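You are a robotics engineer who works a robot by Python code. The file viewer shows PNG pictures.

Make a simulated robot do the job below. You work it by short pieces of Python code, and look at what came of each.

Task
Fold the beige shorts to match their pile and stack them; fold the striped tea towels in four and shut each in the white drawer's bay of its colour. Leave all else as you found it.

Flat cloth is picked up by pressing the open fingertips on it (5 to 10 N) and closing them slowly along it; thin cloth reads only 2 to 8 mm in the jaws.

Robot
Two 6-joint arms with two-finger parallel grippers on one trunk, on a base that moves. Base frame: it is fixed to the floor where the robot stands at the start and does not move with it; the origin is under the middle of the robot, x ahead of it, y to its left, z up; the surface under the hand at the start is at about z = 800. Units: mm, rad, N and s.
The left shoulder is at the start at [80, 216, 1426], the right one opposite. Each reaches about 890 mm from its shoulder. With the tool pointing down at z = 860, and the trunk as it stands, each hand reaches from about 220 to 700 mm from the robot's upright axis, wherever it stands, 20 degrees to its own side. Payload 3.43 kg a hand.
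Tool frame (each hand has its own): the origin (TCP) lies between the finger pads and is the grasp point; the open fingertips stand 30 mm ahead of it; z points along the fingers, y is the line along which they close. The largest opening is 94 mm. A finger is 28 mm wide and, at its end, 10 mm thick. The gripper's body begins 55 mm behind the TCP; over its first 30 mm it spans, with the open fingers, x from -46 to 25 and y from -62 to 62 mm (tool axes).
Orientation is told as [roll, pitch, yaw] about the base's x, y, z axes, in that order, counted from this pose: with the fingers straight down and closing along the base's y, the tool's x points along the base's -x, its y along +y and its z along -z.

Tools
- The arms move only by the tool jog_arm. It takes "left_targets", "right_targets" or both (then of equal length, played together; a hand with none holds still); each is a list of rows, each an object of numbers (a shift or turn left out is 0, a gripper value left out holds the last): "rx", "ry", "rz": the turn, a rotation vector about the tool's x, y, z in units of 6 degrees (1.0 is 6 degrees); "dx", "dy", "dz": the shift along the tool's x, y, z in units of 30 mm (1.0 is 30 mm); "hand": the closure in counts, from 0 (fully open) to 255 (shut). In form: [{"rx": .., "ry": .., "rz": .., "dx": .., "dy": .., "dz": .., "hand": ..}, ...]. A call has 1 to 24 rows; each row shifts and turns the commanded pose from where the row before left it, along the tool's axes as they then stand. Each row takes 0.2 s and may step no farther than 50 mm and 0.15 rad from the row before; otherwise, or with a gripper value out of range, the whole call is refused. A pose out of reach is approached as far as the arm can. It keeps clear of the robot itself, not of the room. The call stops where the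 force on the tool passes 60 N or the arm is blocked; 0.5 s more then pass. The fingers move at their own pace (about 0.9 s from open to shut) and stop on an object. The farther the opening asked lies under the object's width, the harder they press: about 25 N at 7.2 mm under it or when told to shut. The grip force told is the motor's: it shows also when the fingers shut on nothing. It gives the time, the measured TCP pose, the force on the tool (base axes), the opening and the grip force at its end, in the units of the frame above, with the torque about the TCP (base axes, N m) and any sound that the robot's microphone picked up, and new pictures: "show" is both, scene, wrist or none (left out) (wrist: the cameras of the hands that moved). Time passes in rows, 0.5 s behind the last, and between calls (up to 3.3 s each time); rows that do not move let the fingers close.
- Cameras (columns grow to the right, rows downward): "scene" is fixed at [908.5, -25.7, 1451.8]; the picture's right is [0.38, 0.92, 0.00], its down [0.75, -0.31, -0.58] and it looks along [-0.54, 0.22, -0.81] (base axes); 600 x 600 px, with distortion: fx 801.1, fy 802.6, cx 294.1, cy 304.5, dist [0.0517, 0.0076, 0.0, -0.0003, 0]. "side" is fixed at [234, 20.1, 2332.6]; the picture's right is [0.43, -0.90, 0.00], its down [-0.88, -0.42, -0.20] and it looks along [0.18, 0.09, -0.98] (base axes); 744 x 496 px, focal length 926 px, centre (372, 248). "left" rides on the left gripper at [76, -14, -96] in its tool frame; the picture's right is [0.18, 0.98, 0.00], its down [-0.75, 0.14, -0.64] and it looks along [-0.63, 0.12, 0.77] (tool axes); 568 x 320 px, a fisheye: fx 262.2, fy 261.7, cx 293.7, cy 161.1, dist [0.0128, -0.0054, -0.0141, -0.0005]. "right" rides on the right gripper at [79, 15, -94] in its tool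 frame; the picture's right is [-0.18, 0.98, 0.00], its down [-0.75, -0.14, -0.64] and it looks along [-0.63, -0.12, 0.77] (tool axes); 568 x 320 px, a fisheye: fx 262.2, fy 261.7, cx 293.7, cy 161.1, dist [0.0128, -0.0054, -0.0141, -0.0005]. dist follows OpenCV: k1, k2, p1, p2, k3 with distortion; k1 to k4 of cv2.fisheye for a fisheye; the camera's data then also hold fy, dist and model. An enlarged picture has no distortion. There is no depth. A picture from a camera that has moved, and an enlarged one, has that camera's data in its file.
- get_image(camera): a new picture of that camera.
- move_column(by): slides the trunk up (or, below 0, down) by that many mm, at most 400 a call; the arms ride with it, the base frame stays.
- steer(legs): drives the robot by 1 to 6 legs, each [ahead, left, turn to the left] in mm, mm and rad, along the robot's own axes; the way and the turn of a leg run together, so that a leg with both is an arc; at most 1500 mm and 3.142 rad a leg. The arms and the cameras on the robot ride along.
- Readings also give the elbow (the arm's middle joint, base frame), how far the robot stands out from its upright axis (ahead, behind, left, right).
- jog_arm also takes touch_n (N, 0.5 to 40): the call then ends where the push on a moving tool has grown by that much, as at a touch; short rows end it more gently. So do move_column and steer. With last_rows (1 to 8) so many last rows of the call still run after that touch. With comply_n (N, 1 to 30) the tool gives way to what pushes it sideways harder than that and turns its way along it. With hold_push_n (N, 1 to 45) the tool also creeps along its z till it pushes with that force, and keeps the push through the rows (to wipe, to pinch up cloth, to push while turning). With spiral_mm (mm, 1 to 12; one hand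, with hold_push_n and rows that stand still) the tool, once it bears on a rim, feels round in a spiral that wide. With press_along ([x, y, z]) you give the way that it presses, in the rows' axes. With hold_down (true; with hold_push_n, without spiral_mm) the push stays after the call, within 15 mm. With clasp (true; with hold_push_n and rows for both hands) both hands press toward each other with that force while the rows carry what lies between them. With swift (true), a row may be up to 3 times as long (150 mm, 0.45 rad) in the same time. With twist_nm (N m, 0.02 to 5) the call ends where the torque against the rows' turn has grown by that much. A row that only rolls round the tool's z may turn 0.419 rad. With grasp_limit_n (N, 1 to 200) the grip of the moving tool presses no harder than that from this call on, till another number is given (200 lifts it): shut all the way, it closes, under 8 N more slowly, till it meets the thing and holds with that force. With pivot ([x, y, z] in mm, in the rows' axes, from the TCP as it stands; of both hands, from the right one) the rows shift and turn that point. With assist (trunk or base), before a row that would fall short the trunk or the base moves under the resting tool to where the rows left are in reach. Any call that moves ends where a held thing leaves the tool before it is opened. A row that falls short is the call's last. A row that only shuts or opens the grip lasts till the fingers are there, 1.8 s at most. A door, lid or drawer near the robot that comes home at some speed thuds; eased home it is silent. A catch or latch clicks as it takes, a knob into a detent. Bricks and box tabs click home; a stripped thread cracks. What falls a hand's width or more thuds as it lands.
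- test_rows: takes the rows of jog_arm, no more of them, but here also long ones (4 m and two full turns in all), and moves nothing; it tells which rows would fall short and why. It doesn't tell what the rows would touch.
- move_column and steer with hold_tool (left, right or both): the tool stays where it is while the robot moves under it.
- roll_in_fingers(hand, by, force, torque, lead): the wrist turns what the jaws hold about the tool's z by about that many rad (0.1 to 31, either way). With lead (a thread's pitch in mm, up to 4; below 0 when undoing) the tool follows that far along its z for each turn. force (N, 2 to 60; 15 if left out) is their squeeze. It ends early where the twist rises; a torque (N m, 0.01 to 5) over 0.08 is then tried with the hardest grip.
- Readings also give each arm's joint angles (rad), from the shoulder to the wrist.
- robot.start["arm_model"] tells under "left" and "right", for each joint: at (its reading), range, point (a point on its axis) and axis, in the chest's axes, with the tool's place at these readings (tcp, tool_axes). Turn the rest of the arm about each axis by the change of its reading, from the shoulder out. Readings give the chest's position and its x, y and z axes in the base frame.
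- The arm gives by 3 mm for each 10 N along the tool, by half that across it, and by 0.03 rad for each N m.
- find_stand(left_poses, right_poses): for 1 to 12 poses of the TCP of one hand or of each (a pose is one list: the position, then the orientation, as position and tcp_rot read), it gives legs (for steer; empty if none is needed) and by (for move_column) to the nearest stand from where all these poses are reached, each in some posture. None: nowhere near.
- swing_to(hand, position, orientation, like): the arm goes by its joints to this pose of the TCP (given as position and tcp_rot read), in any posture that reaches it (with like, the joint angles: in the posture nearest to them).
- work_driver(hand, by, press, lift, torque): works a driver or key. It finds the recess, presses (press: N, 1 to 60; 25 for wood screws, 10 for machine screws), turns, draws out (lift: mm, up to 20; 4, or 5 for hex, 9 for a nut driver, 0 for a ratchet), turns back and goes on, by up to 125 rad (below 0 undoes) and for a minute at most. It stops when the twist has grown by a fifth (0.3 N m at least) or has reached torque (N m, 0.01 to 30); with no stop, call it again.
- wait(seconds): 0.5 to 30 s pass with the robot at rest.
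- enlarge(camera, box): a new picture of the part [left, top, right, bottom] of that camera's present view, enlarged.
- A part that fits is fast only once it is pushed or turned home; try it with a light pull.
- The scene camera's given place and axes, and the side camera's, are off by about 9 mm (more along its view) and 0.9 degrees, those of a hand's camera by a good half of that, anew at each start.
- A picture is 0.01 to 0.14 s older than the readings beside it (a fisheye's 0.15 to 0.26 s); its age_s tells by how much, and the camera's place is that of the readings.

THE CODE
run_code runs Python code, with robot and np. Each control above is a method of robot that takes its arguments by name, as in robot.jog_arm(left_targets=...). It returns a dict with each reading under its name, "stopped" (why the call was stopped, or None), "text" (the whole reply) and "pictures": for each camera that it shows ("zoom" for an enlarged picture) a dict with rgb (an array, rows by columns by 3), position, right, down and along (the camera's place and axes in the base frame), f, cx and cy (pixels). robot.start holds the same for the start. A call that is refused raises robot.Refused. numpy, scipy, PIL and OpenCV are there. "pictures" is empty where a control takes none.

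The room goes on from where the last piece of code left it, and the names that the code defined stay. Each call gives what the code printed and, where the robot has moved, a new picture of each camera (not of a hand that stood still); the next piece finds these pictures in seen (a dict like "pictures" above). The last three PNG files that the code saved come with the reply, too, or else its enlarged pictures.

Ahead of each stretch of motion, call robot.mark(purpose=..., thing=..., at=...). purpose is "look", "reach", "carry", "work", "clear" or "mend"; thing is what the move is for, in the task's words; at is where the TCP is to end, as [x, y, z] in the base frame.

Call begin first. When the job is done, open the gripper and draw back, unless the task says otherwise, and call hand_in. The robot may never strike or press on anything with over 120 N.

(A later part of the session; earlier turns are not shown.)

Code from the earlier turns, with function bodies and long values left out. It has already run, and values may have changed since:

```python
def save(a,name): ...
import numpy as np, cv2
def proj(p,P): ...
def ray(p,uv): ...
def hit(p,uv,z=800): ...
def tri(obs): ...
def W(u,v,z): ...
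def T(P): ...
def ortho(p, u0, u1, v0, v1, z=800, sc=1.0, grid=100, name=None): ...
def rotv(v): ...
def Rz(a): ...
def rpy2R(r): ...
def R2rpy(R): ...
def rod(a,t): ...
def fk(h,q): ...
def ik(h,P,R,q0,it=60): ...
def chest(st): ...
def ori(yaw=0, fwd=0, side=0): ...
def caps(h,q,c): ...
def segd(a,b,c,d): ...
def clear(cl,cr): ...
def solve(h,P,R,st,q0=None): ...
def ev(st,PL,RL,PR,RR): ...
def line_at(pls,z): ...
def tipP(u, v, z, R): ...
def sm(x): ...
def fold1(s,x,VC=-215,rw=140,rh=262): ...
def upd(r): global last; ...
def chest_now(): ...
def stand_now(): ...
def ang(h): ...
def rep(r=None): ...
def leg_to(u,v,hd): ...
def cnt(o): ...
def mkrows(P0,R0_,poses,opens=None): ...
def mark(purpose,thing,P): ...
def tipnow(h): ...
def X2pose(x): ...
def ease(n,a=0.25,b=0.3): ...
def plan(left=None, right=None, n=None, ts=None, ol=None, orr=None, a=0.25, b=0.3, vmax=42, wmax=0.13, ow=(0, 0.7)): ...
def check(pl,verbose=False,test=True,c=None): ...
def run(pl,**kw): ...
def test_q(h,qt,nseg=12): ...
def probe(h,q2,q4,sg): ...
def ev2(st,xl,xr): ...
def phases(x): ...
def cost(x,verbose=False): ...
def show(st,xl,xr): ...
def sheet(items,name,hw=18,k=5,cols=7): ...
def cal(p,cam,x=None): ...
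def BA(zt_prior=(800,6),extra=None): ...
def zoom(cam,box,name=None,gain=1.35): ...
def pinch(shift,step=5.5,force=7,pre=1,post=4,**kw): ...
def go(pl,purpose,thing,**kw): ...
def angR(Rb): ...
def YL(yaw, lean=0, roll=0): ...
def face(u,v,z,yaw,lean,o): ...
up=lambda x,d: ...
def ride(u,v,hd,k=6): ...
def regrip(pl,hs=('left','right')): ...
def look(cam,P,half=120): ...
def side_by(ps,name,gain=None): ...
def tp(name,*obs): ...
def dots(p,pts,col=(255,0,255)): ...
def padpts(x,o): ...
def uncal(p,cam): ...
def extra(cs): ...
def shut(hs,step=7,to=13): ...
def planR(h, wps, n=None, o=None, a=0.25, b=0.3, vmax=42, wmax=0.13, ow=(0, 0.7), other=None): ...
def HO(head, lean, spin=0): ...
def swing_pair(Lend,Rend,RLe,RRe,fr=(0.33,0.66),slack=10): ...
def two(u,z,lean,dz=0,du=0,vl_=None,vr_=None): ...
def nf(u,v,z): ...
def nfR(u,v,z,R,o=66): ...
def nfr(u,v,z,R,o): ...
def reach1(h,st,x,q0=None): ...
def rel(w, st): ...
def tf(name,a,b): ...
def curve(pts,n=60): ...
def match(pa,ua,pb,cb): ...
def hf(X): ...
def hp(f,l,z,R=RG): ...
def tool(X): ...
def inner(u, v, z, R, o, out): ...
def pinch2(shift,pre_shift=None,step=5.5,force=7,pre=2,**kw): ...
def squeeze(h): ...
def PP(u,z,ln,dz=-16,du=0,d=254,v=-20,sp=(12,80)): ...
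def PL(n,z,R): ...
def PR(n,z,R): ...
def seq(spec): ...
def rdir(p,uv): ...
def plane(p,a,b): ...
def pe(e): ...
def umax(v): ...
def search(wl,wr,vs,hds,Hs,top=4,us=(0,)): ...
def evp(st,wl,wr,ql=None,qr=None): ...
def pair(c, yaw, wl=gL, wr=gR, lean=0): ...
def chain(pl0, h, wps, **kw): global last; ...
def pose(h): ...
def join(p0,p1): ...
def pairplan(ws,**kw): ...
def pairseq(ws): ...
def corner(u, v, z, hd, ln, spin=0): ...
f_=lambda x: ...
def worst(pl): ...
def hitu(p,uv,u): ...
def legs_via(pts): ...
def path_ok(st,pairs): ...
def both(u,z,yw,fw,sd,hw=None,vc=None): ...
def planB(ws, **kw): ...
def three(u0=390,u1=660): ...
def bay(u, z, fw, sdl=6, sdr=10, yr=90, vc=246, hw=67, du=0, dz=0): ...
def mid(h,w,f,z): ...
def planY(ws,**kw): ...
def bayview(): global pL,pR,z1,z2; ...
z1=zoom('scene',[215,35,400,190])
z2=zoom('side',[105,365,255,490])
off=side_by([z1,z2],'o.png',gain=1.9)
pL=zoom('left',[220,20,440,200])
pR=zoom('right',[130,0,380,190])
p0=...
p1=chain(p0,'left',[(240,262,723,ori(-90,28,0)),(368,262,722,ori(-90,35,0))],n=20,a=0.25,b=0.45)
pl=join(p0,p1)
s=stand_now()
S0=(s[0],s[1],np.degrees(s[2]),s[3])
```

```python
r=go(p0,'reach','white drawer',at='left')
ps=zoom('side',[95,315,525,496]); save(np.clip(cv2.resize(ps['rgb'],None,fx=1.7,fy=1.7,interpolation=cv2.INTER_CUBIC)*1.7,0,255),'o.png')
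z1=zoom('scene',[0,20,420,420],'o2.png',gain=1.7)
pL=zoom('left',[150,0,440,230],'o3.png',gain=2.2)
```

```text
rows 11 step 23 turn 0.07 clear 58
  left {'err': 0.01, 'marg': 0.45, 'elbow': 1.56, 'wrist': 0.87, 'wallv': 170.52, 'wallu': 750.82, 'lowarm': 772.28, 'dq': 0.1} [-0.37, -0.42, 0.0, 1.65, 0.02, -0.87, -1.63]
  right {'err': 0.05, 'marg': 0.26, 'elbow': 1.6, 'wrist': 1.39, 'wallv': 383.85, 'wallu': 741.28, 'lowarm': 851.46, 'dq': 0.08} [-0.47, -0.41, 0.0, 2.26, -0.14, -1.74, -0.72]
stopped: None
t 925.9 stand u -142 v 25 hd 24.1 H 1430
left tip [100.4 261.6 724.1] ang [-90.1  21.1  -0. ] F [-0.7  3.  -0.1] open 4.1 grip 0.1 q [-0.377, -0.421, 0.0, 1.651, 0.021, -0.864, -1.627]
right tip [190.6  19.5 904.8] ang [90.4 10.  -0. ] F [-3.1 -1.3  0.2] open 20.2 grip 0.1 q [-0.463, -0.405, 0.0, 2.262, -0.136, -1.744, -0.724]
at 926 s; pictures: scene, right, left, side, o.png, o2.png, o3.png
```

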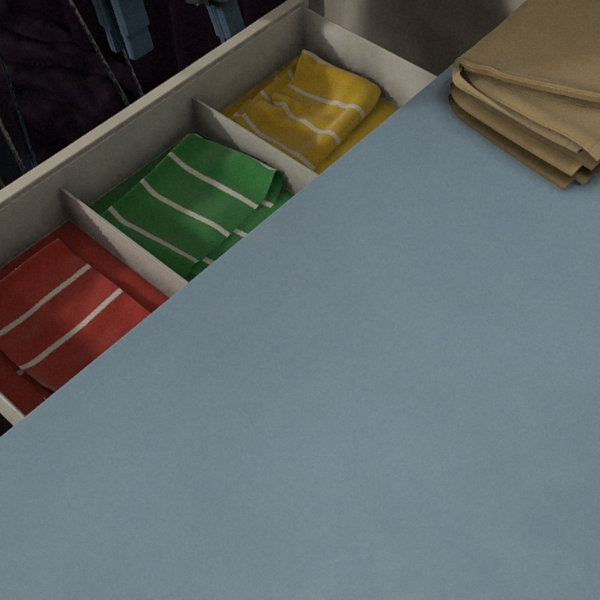

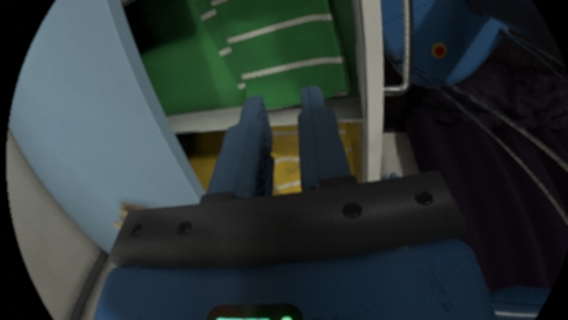

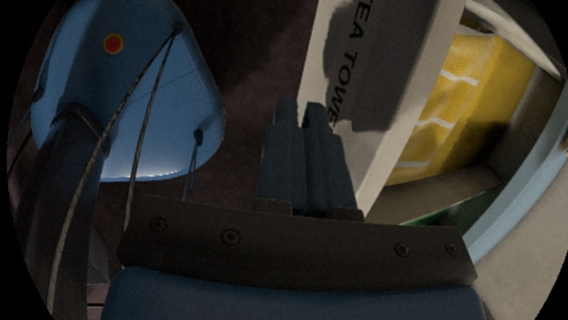

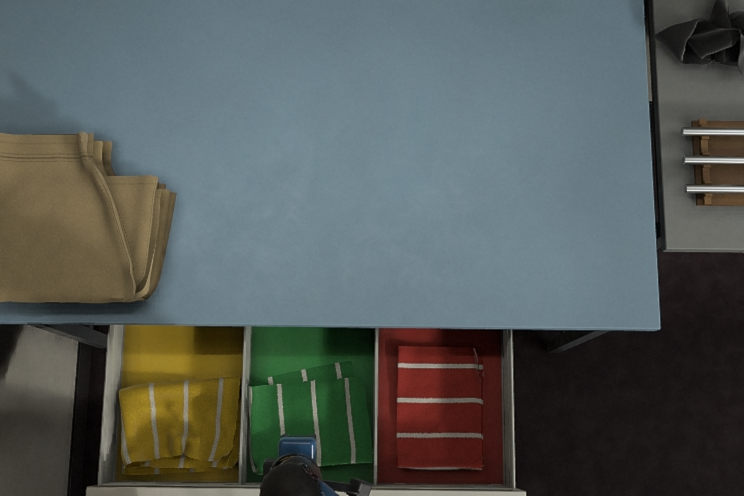

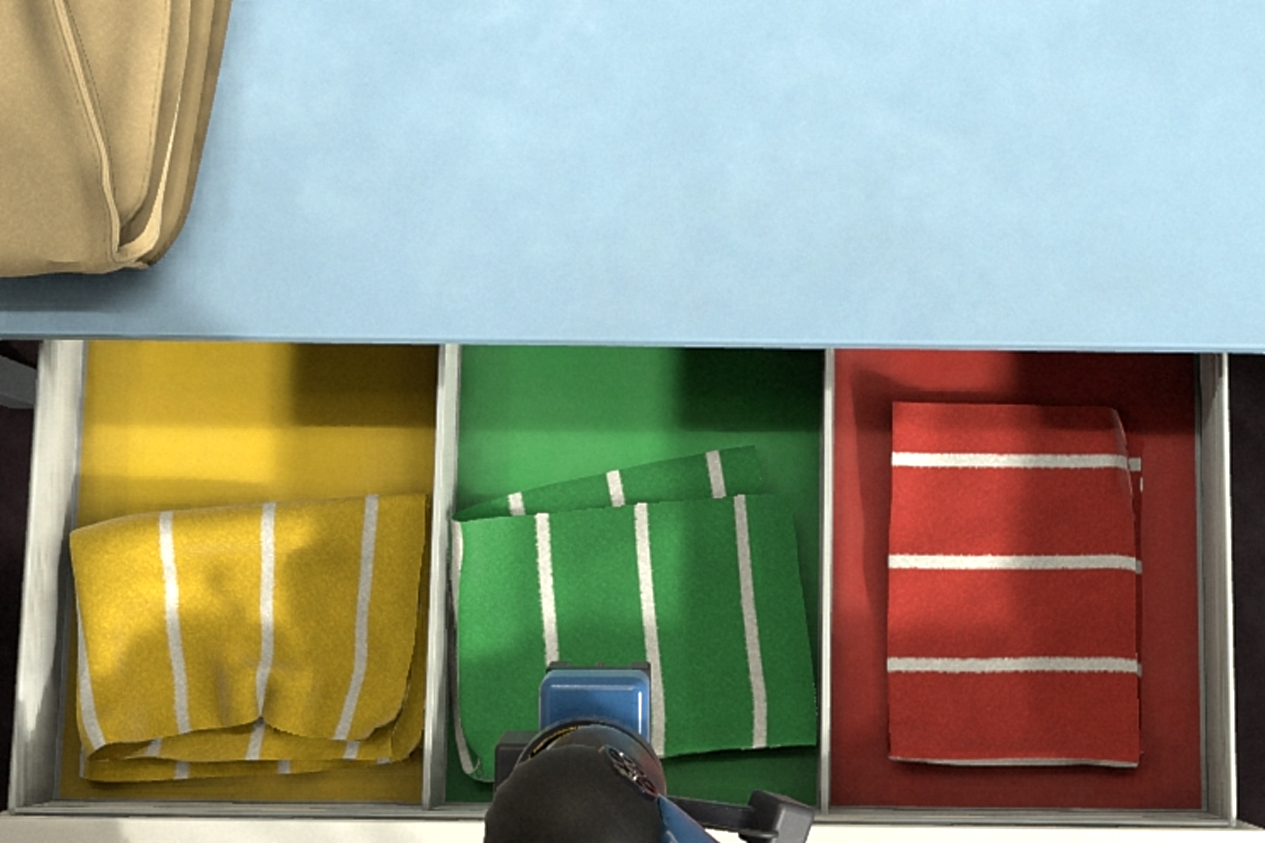

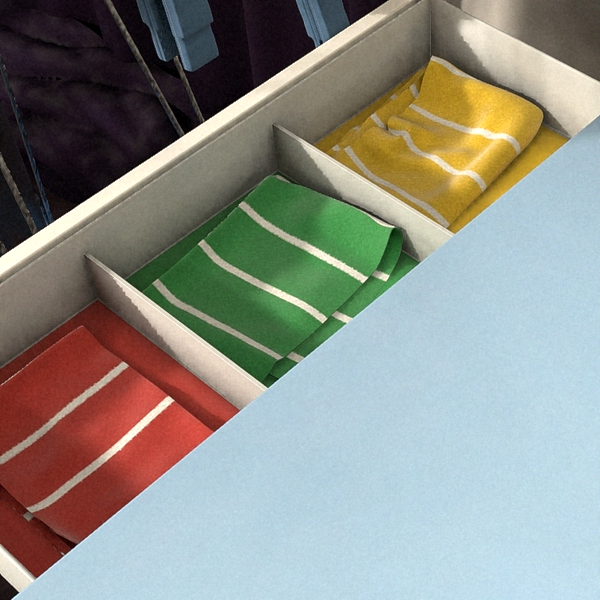

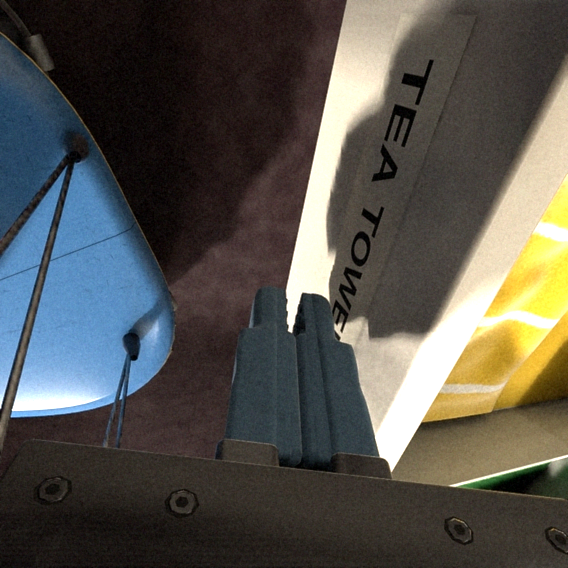

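```python
p1=planR('left',[(235,262,723,ori(-90,28,0)),(366,262,722,ori(-90,35,0))],n=20,a=0.35,b=0.45)
r=go(p1,'work','white drawer',at='left')
print([l for l in r['text'].splitlines() if 'sound' in l.lower() or 'heard' in l.lower()])
pL=zoom('left',[150,0,440,230],'o3.png',gain=2.2)
```

```text
rows 20 step 18 turn 0.02 clear 156
  left {'err': 0.04, 'marg': 0.74, 'elbow': 0.89, 'wrist': 0.51, 'wallv': 236.96, 'wallu': 619.61, 'lowarm': 750.4, 'dq': 0.06} [-0.4, 0.23, 0.0, 0.89, 0.02, -0.51, -1.61]
stopped: None
t 930.1 stand u -142 v 25 hd 24.1 H 1430
left tip [364.8 261.7 721.1] ang [-89.9  35.    0. ] F [-3.2  1.7 -0.2] open 3.6 grip 0.0 q [-0.401, 0.225, 0.0, 0.895, 0.024, -0.51, -1.607]
right tip [190.   19.7 905.2] ang [90.4 10.  -0.2] F [-3.  -0.   0.7] open 20.2 grip 0.1 q [-0.466, -0.405, 0.0, 2.264, -0.138, -1.747, -0.723]
[]
at 930 s; pictures: scene, left, side, o3.png
```

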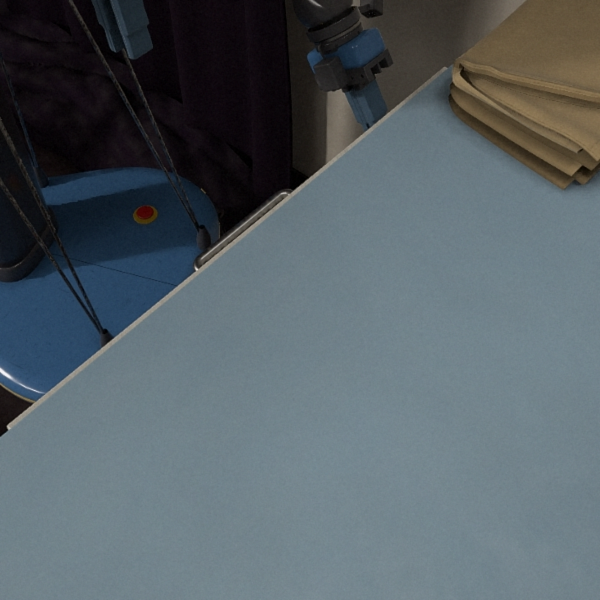

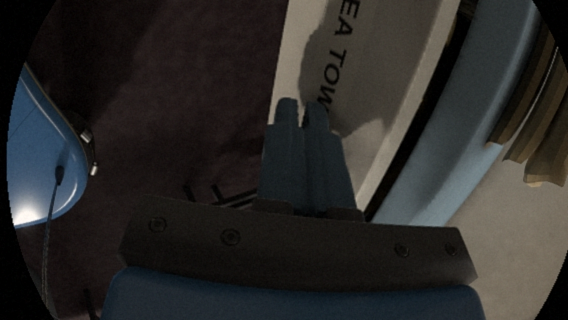

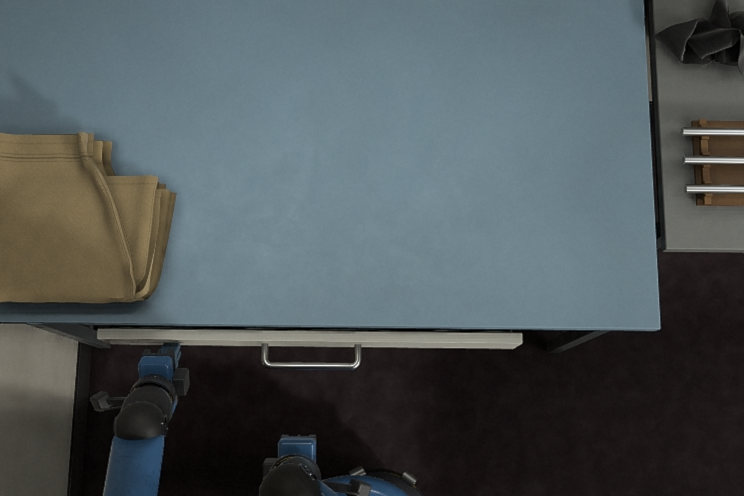

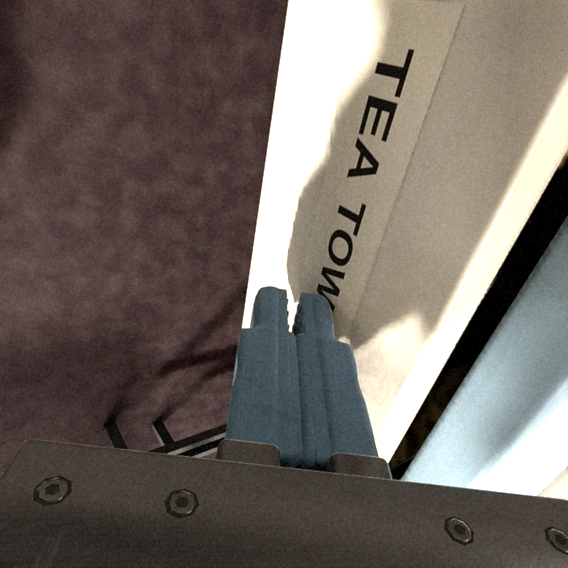

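```python
Rl=pose('left')[1]
pl=seq({'left':[(u,261.7,721.5,Rl,None) for u in (369,374,379,383,386,389,391.5,394,396,398,400)]})
r=go(pl,'work','white drawer',at='left',touch_n=8)
print(r['text'][:200]); print([l for l in r['text'].splitlines() if 'sound' in l.lower() or 'heard' in l.lower() or 'click' in l.lower()])
ps=zoom('side',[230,310,400,400]); ortho(ps,320,430,-110,150,z=724,sc=4,grid=10,name='o.png');
```

```text
rows 11 step 5 turn 0.00 clear 150
  left {'err': 0.05, 'marg': 0.63, 'elbow': 0.67, 'wrist': 0.43, 'wallv': 237.39, 'wallu': 585.62, 'lowarm': 749.88, 'dq': 0.03} [-0.4, 0.38, 0.0, 0.67, 0.02, -0.43, -1.61]
stopped: stopped in row 10 (left hand): the force on the tool changed by as much as was asked; the commanded pose now lies on the row's line, as far along as the tool got
t 932.6 stand u -143 v 24 hd 24.1 H 1430
left tip [392.  261.6 721.9] ang [-90.1  34.4  -0.2] F [-4.6  1.8 -1.6] open 3.4 grip 0.2 q [-0.401, 0.342, 0.0, 0.726, 0.028, -0.468, -1.611]
right tip [189.6  19.4 905.4] ang [90.4 10.  -0. ] F [-1.5 -0.4  1.4] open 20.2 grip 0.1 q [-0.466, -0.405, 0.0, 2.262, -0.138, -1.745, -0.723]
time_s: 932.6
left_position: [230.4, 395.1, 746.7]
left_tcp_rot: [0.6, -0.002, -1.138]
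left_contact_force: [-4.9, -0.3, -1.6]
left_moment: [-0.37, -0.08, -0.09]
left_opening: 3.4
left_grip_force: 0.2

['heard: thud']
at 933 s; pictures: scene, left, side, o.png
```

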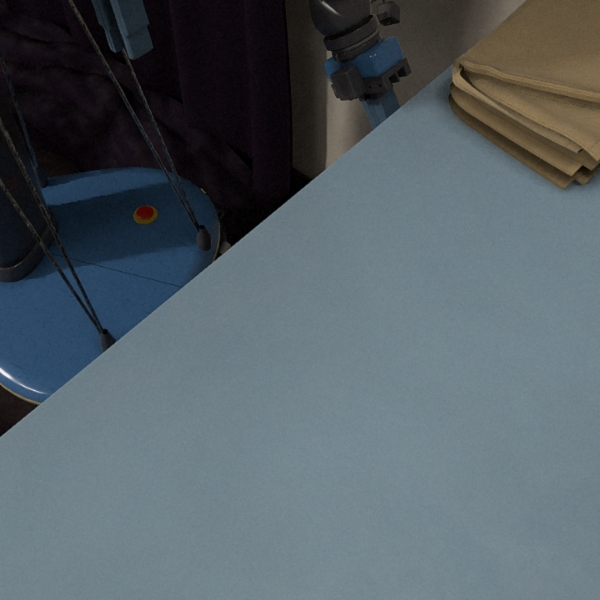

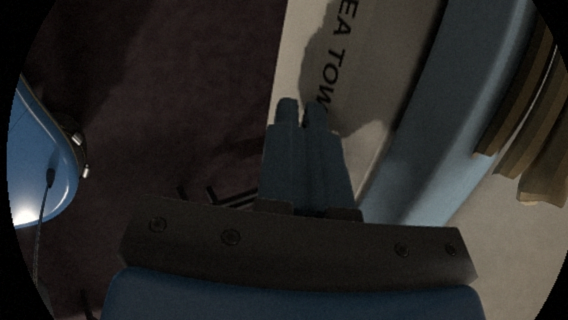

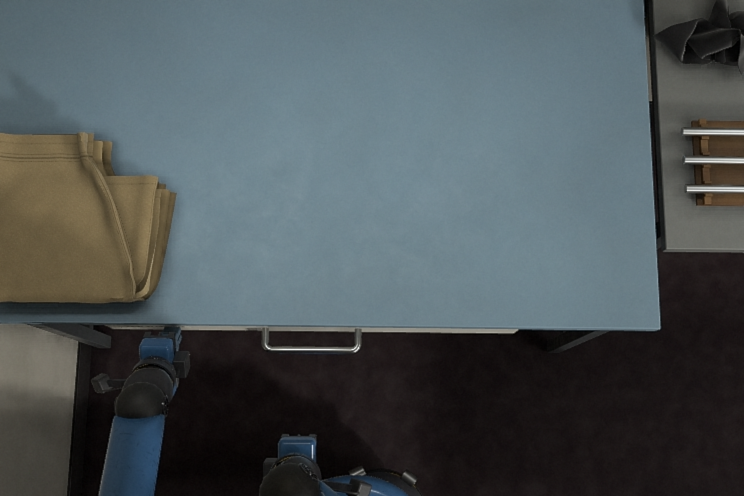

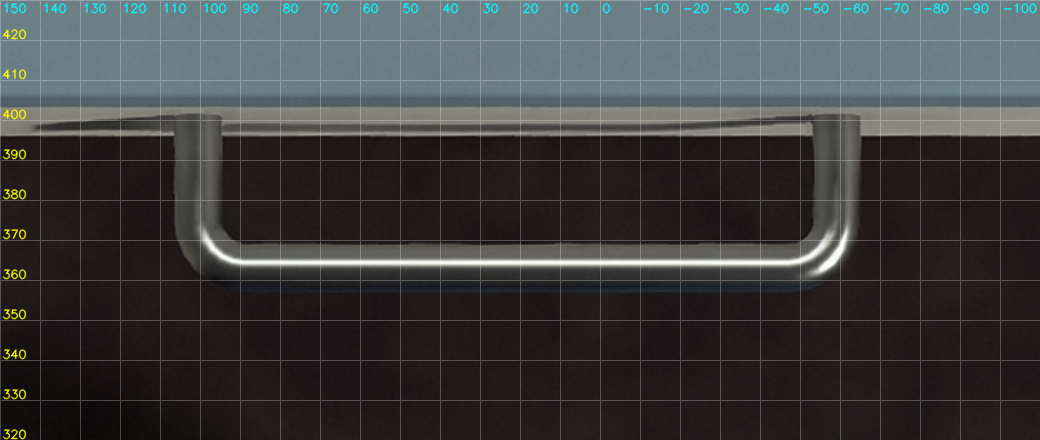

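```python
pl=planR('left',[(345,262,745,ori(-90,31,0)),(260,262,835,ori(-90,20,0)),(205,262,905,ori(-90,14,0))],o=80,ow=(0.3,0.9),a=0.3,b=0.4,n=11)
pl['rows']['right']=[{'dx':0.0} for _ in range(pl['n'])]; pl['rows']['right'][2]['hand']=int(cnt(80)); pl['poses']['right']=[pose('right')]*pl['n']
r=go(pl,'clear','white drawer',at='left')
print([l for l in r['text'].splitlines() if 'heard' in l.lower()])
ps=zoom('side',[230,310,400,400]); ortho(ps,320,430,-110,150,z=724,sc=4,grid=10,name='o.png')
a=zoom('side',[0,110,230,330]); b=zoom('scene',[420,0,600,200]); side_by([a,b],'o2.png',gain=1.5)
s0=robot.start['pictures']; save(np.hstack([s0['side']['rgb'],robot.get_image(camera='side')['pictures']['side']['rgb']]),'o3.png')
```

```text
rows 11 step 33 turn 0.05 clear 146
  left {'err': 0.05, 'marg': 0.35, 'elbow': 0.79, 'wrist': 0.51, 'wallv': 236.99, 'wallu': 600.55, 'lowarm': 754.85, 'dq': 0.19} [-0.39, -0.12, 0.0, 2.02, 0.01, -1.65, -1.6]
  right {'err': 0.0, 'marg': 0.26, 'elbow': 2.26, 'wrist': 1.74, 'wallv': 537.26, 'wallu': 759.83, 'lowarm': 965.6, 'dq': 0.0} [-0.46, -0.4, 0.0, 2.26, -0.14, -1.74, -0.72]
stopped: None
t 935.3 stand u -142 v 25 hd 24.1 H 1430
left tip [204.6 262.1 903. ] ang [-90.2  14.5   0.1] F [-1.1  2.6  0.2] open 80.4 grip 0.1 q [-0.394, -0.131, 0.0, 2.021, 0.005, -1.637, -1.597]
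right tip [190.2  19.7 905.3] ang [90.4  9.9 -0. ] F [-1.1 -1.6  0.5] open 80.2 grip 0.0 q [-0.464, -0.405, 0.0, 2.264, -0.136, -1.747, -0.724]
[]
at 935 s; pictures: scene, right, left, side, o.png, o2.png, o3.png
```

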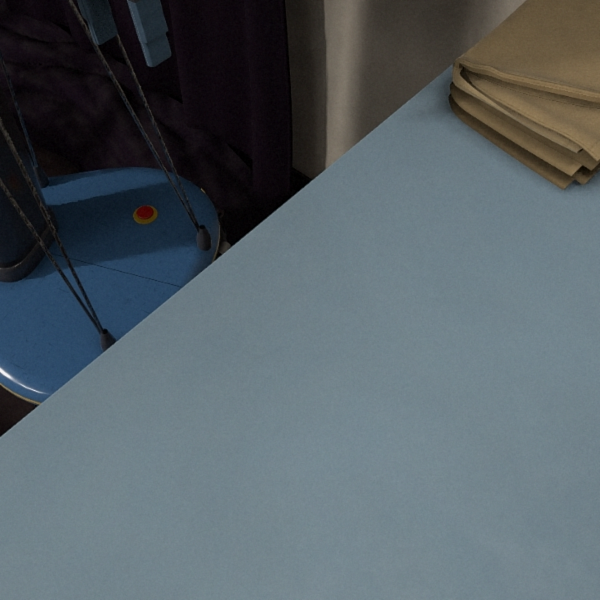

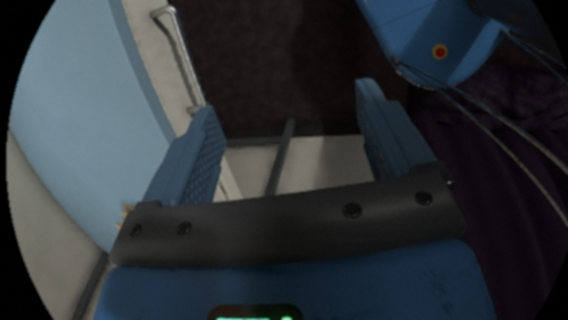

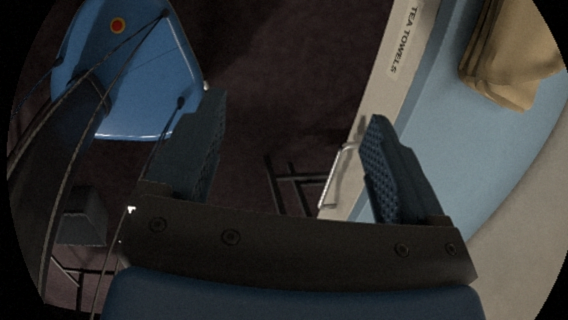

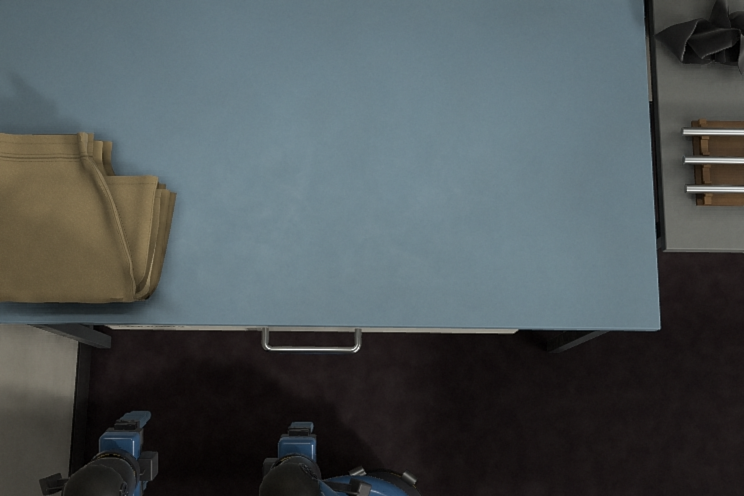

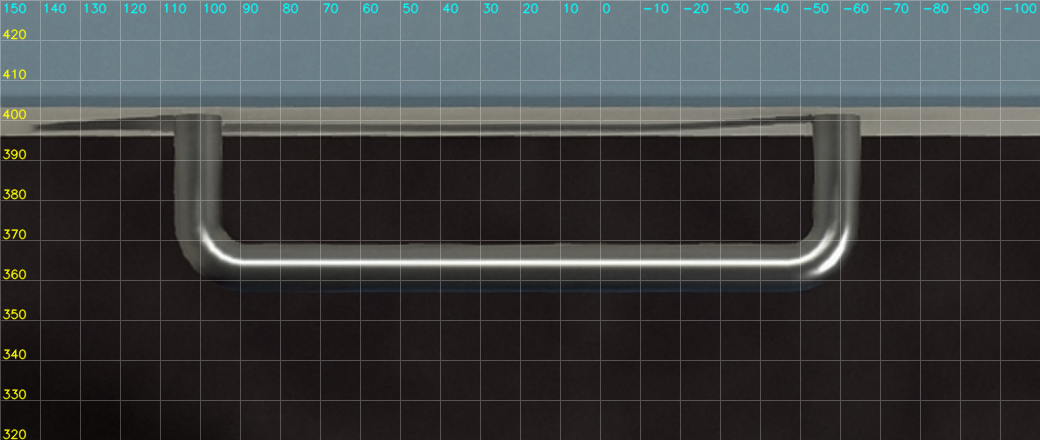

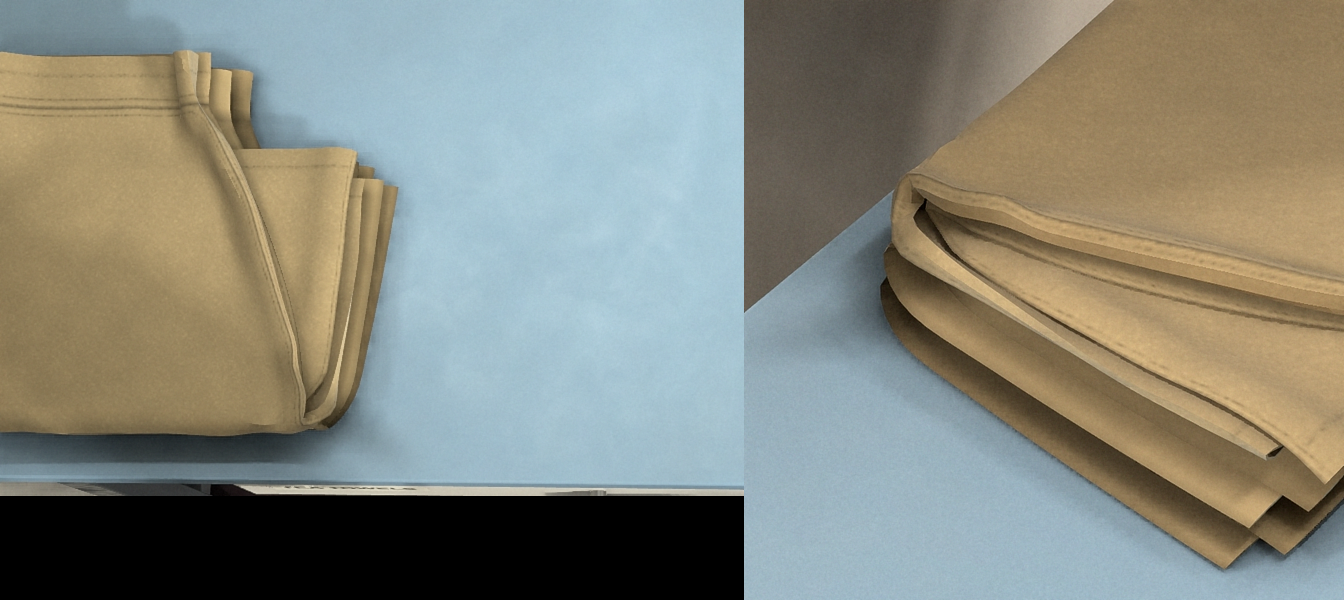

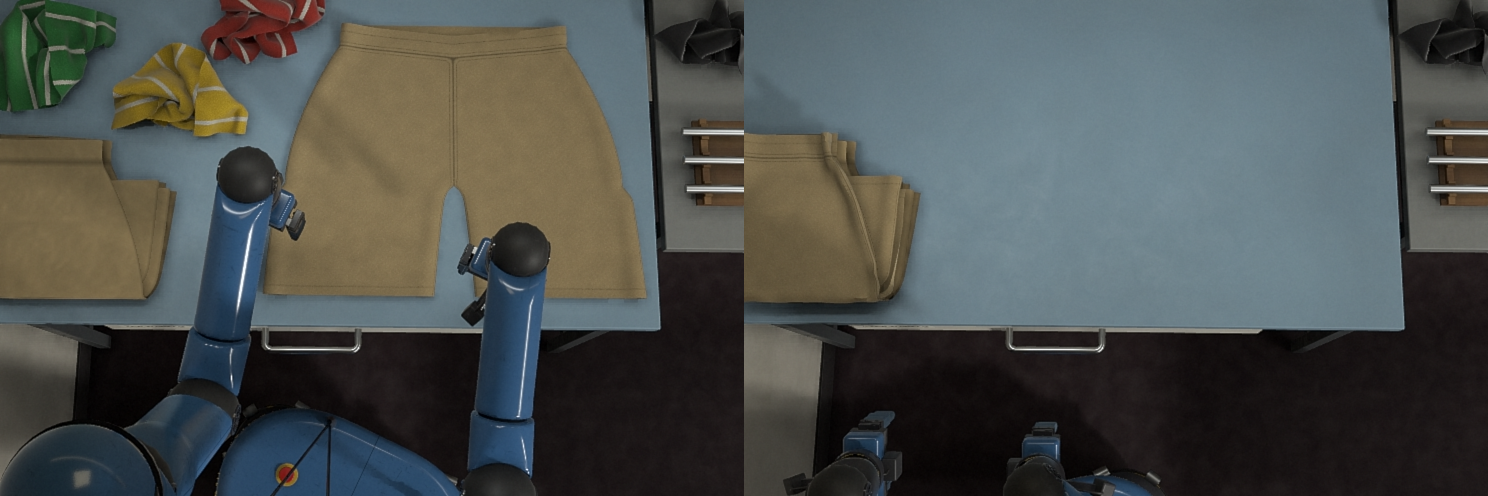

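Request:
hand_in()

```text
Handed in.
```

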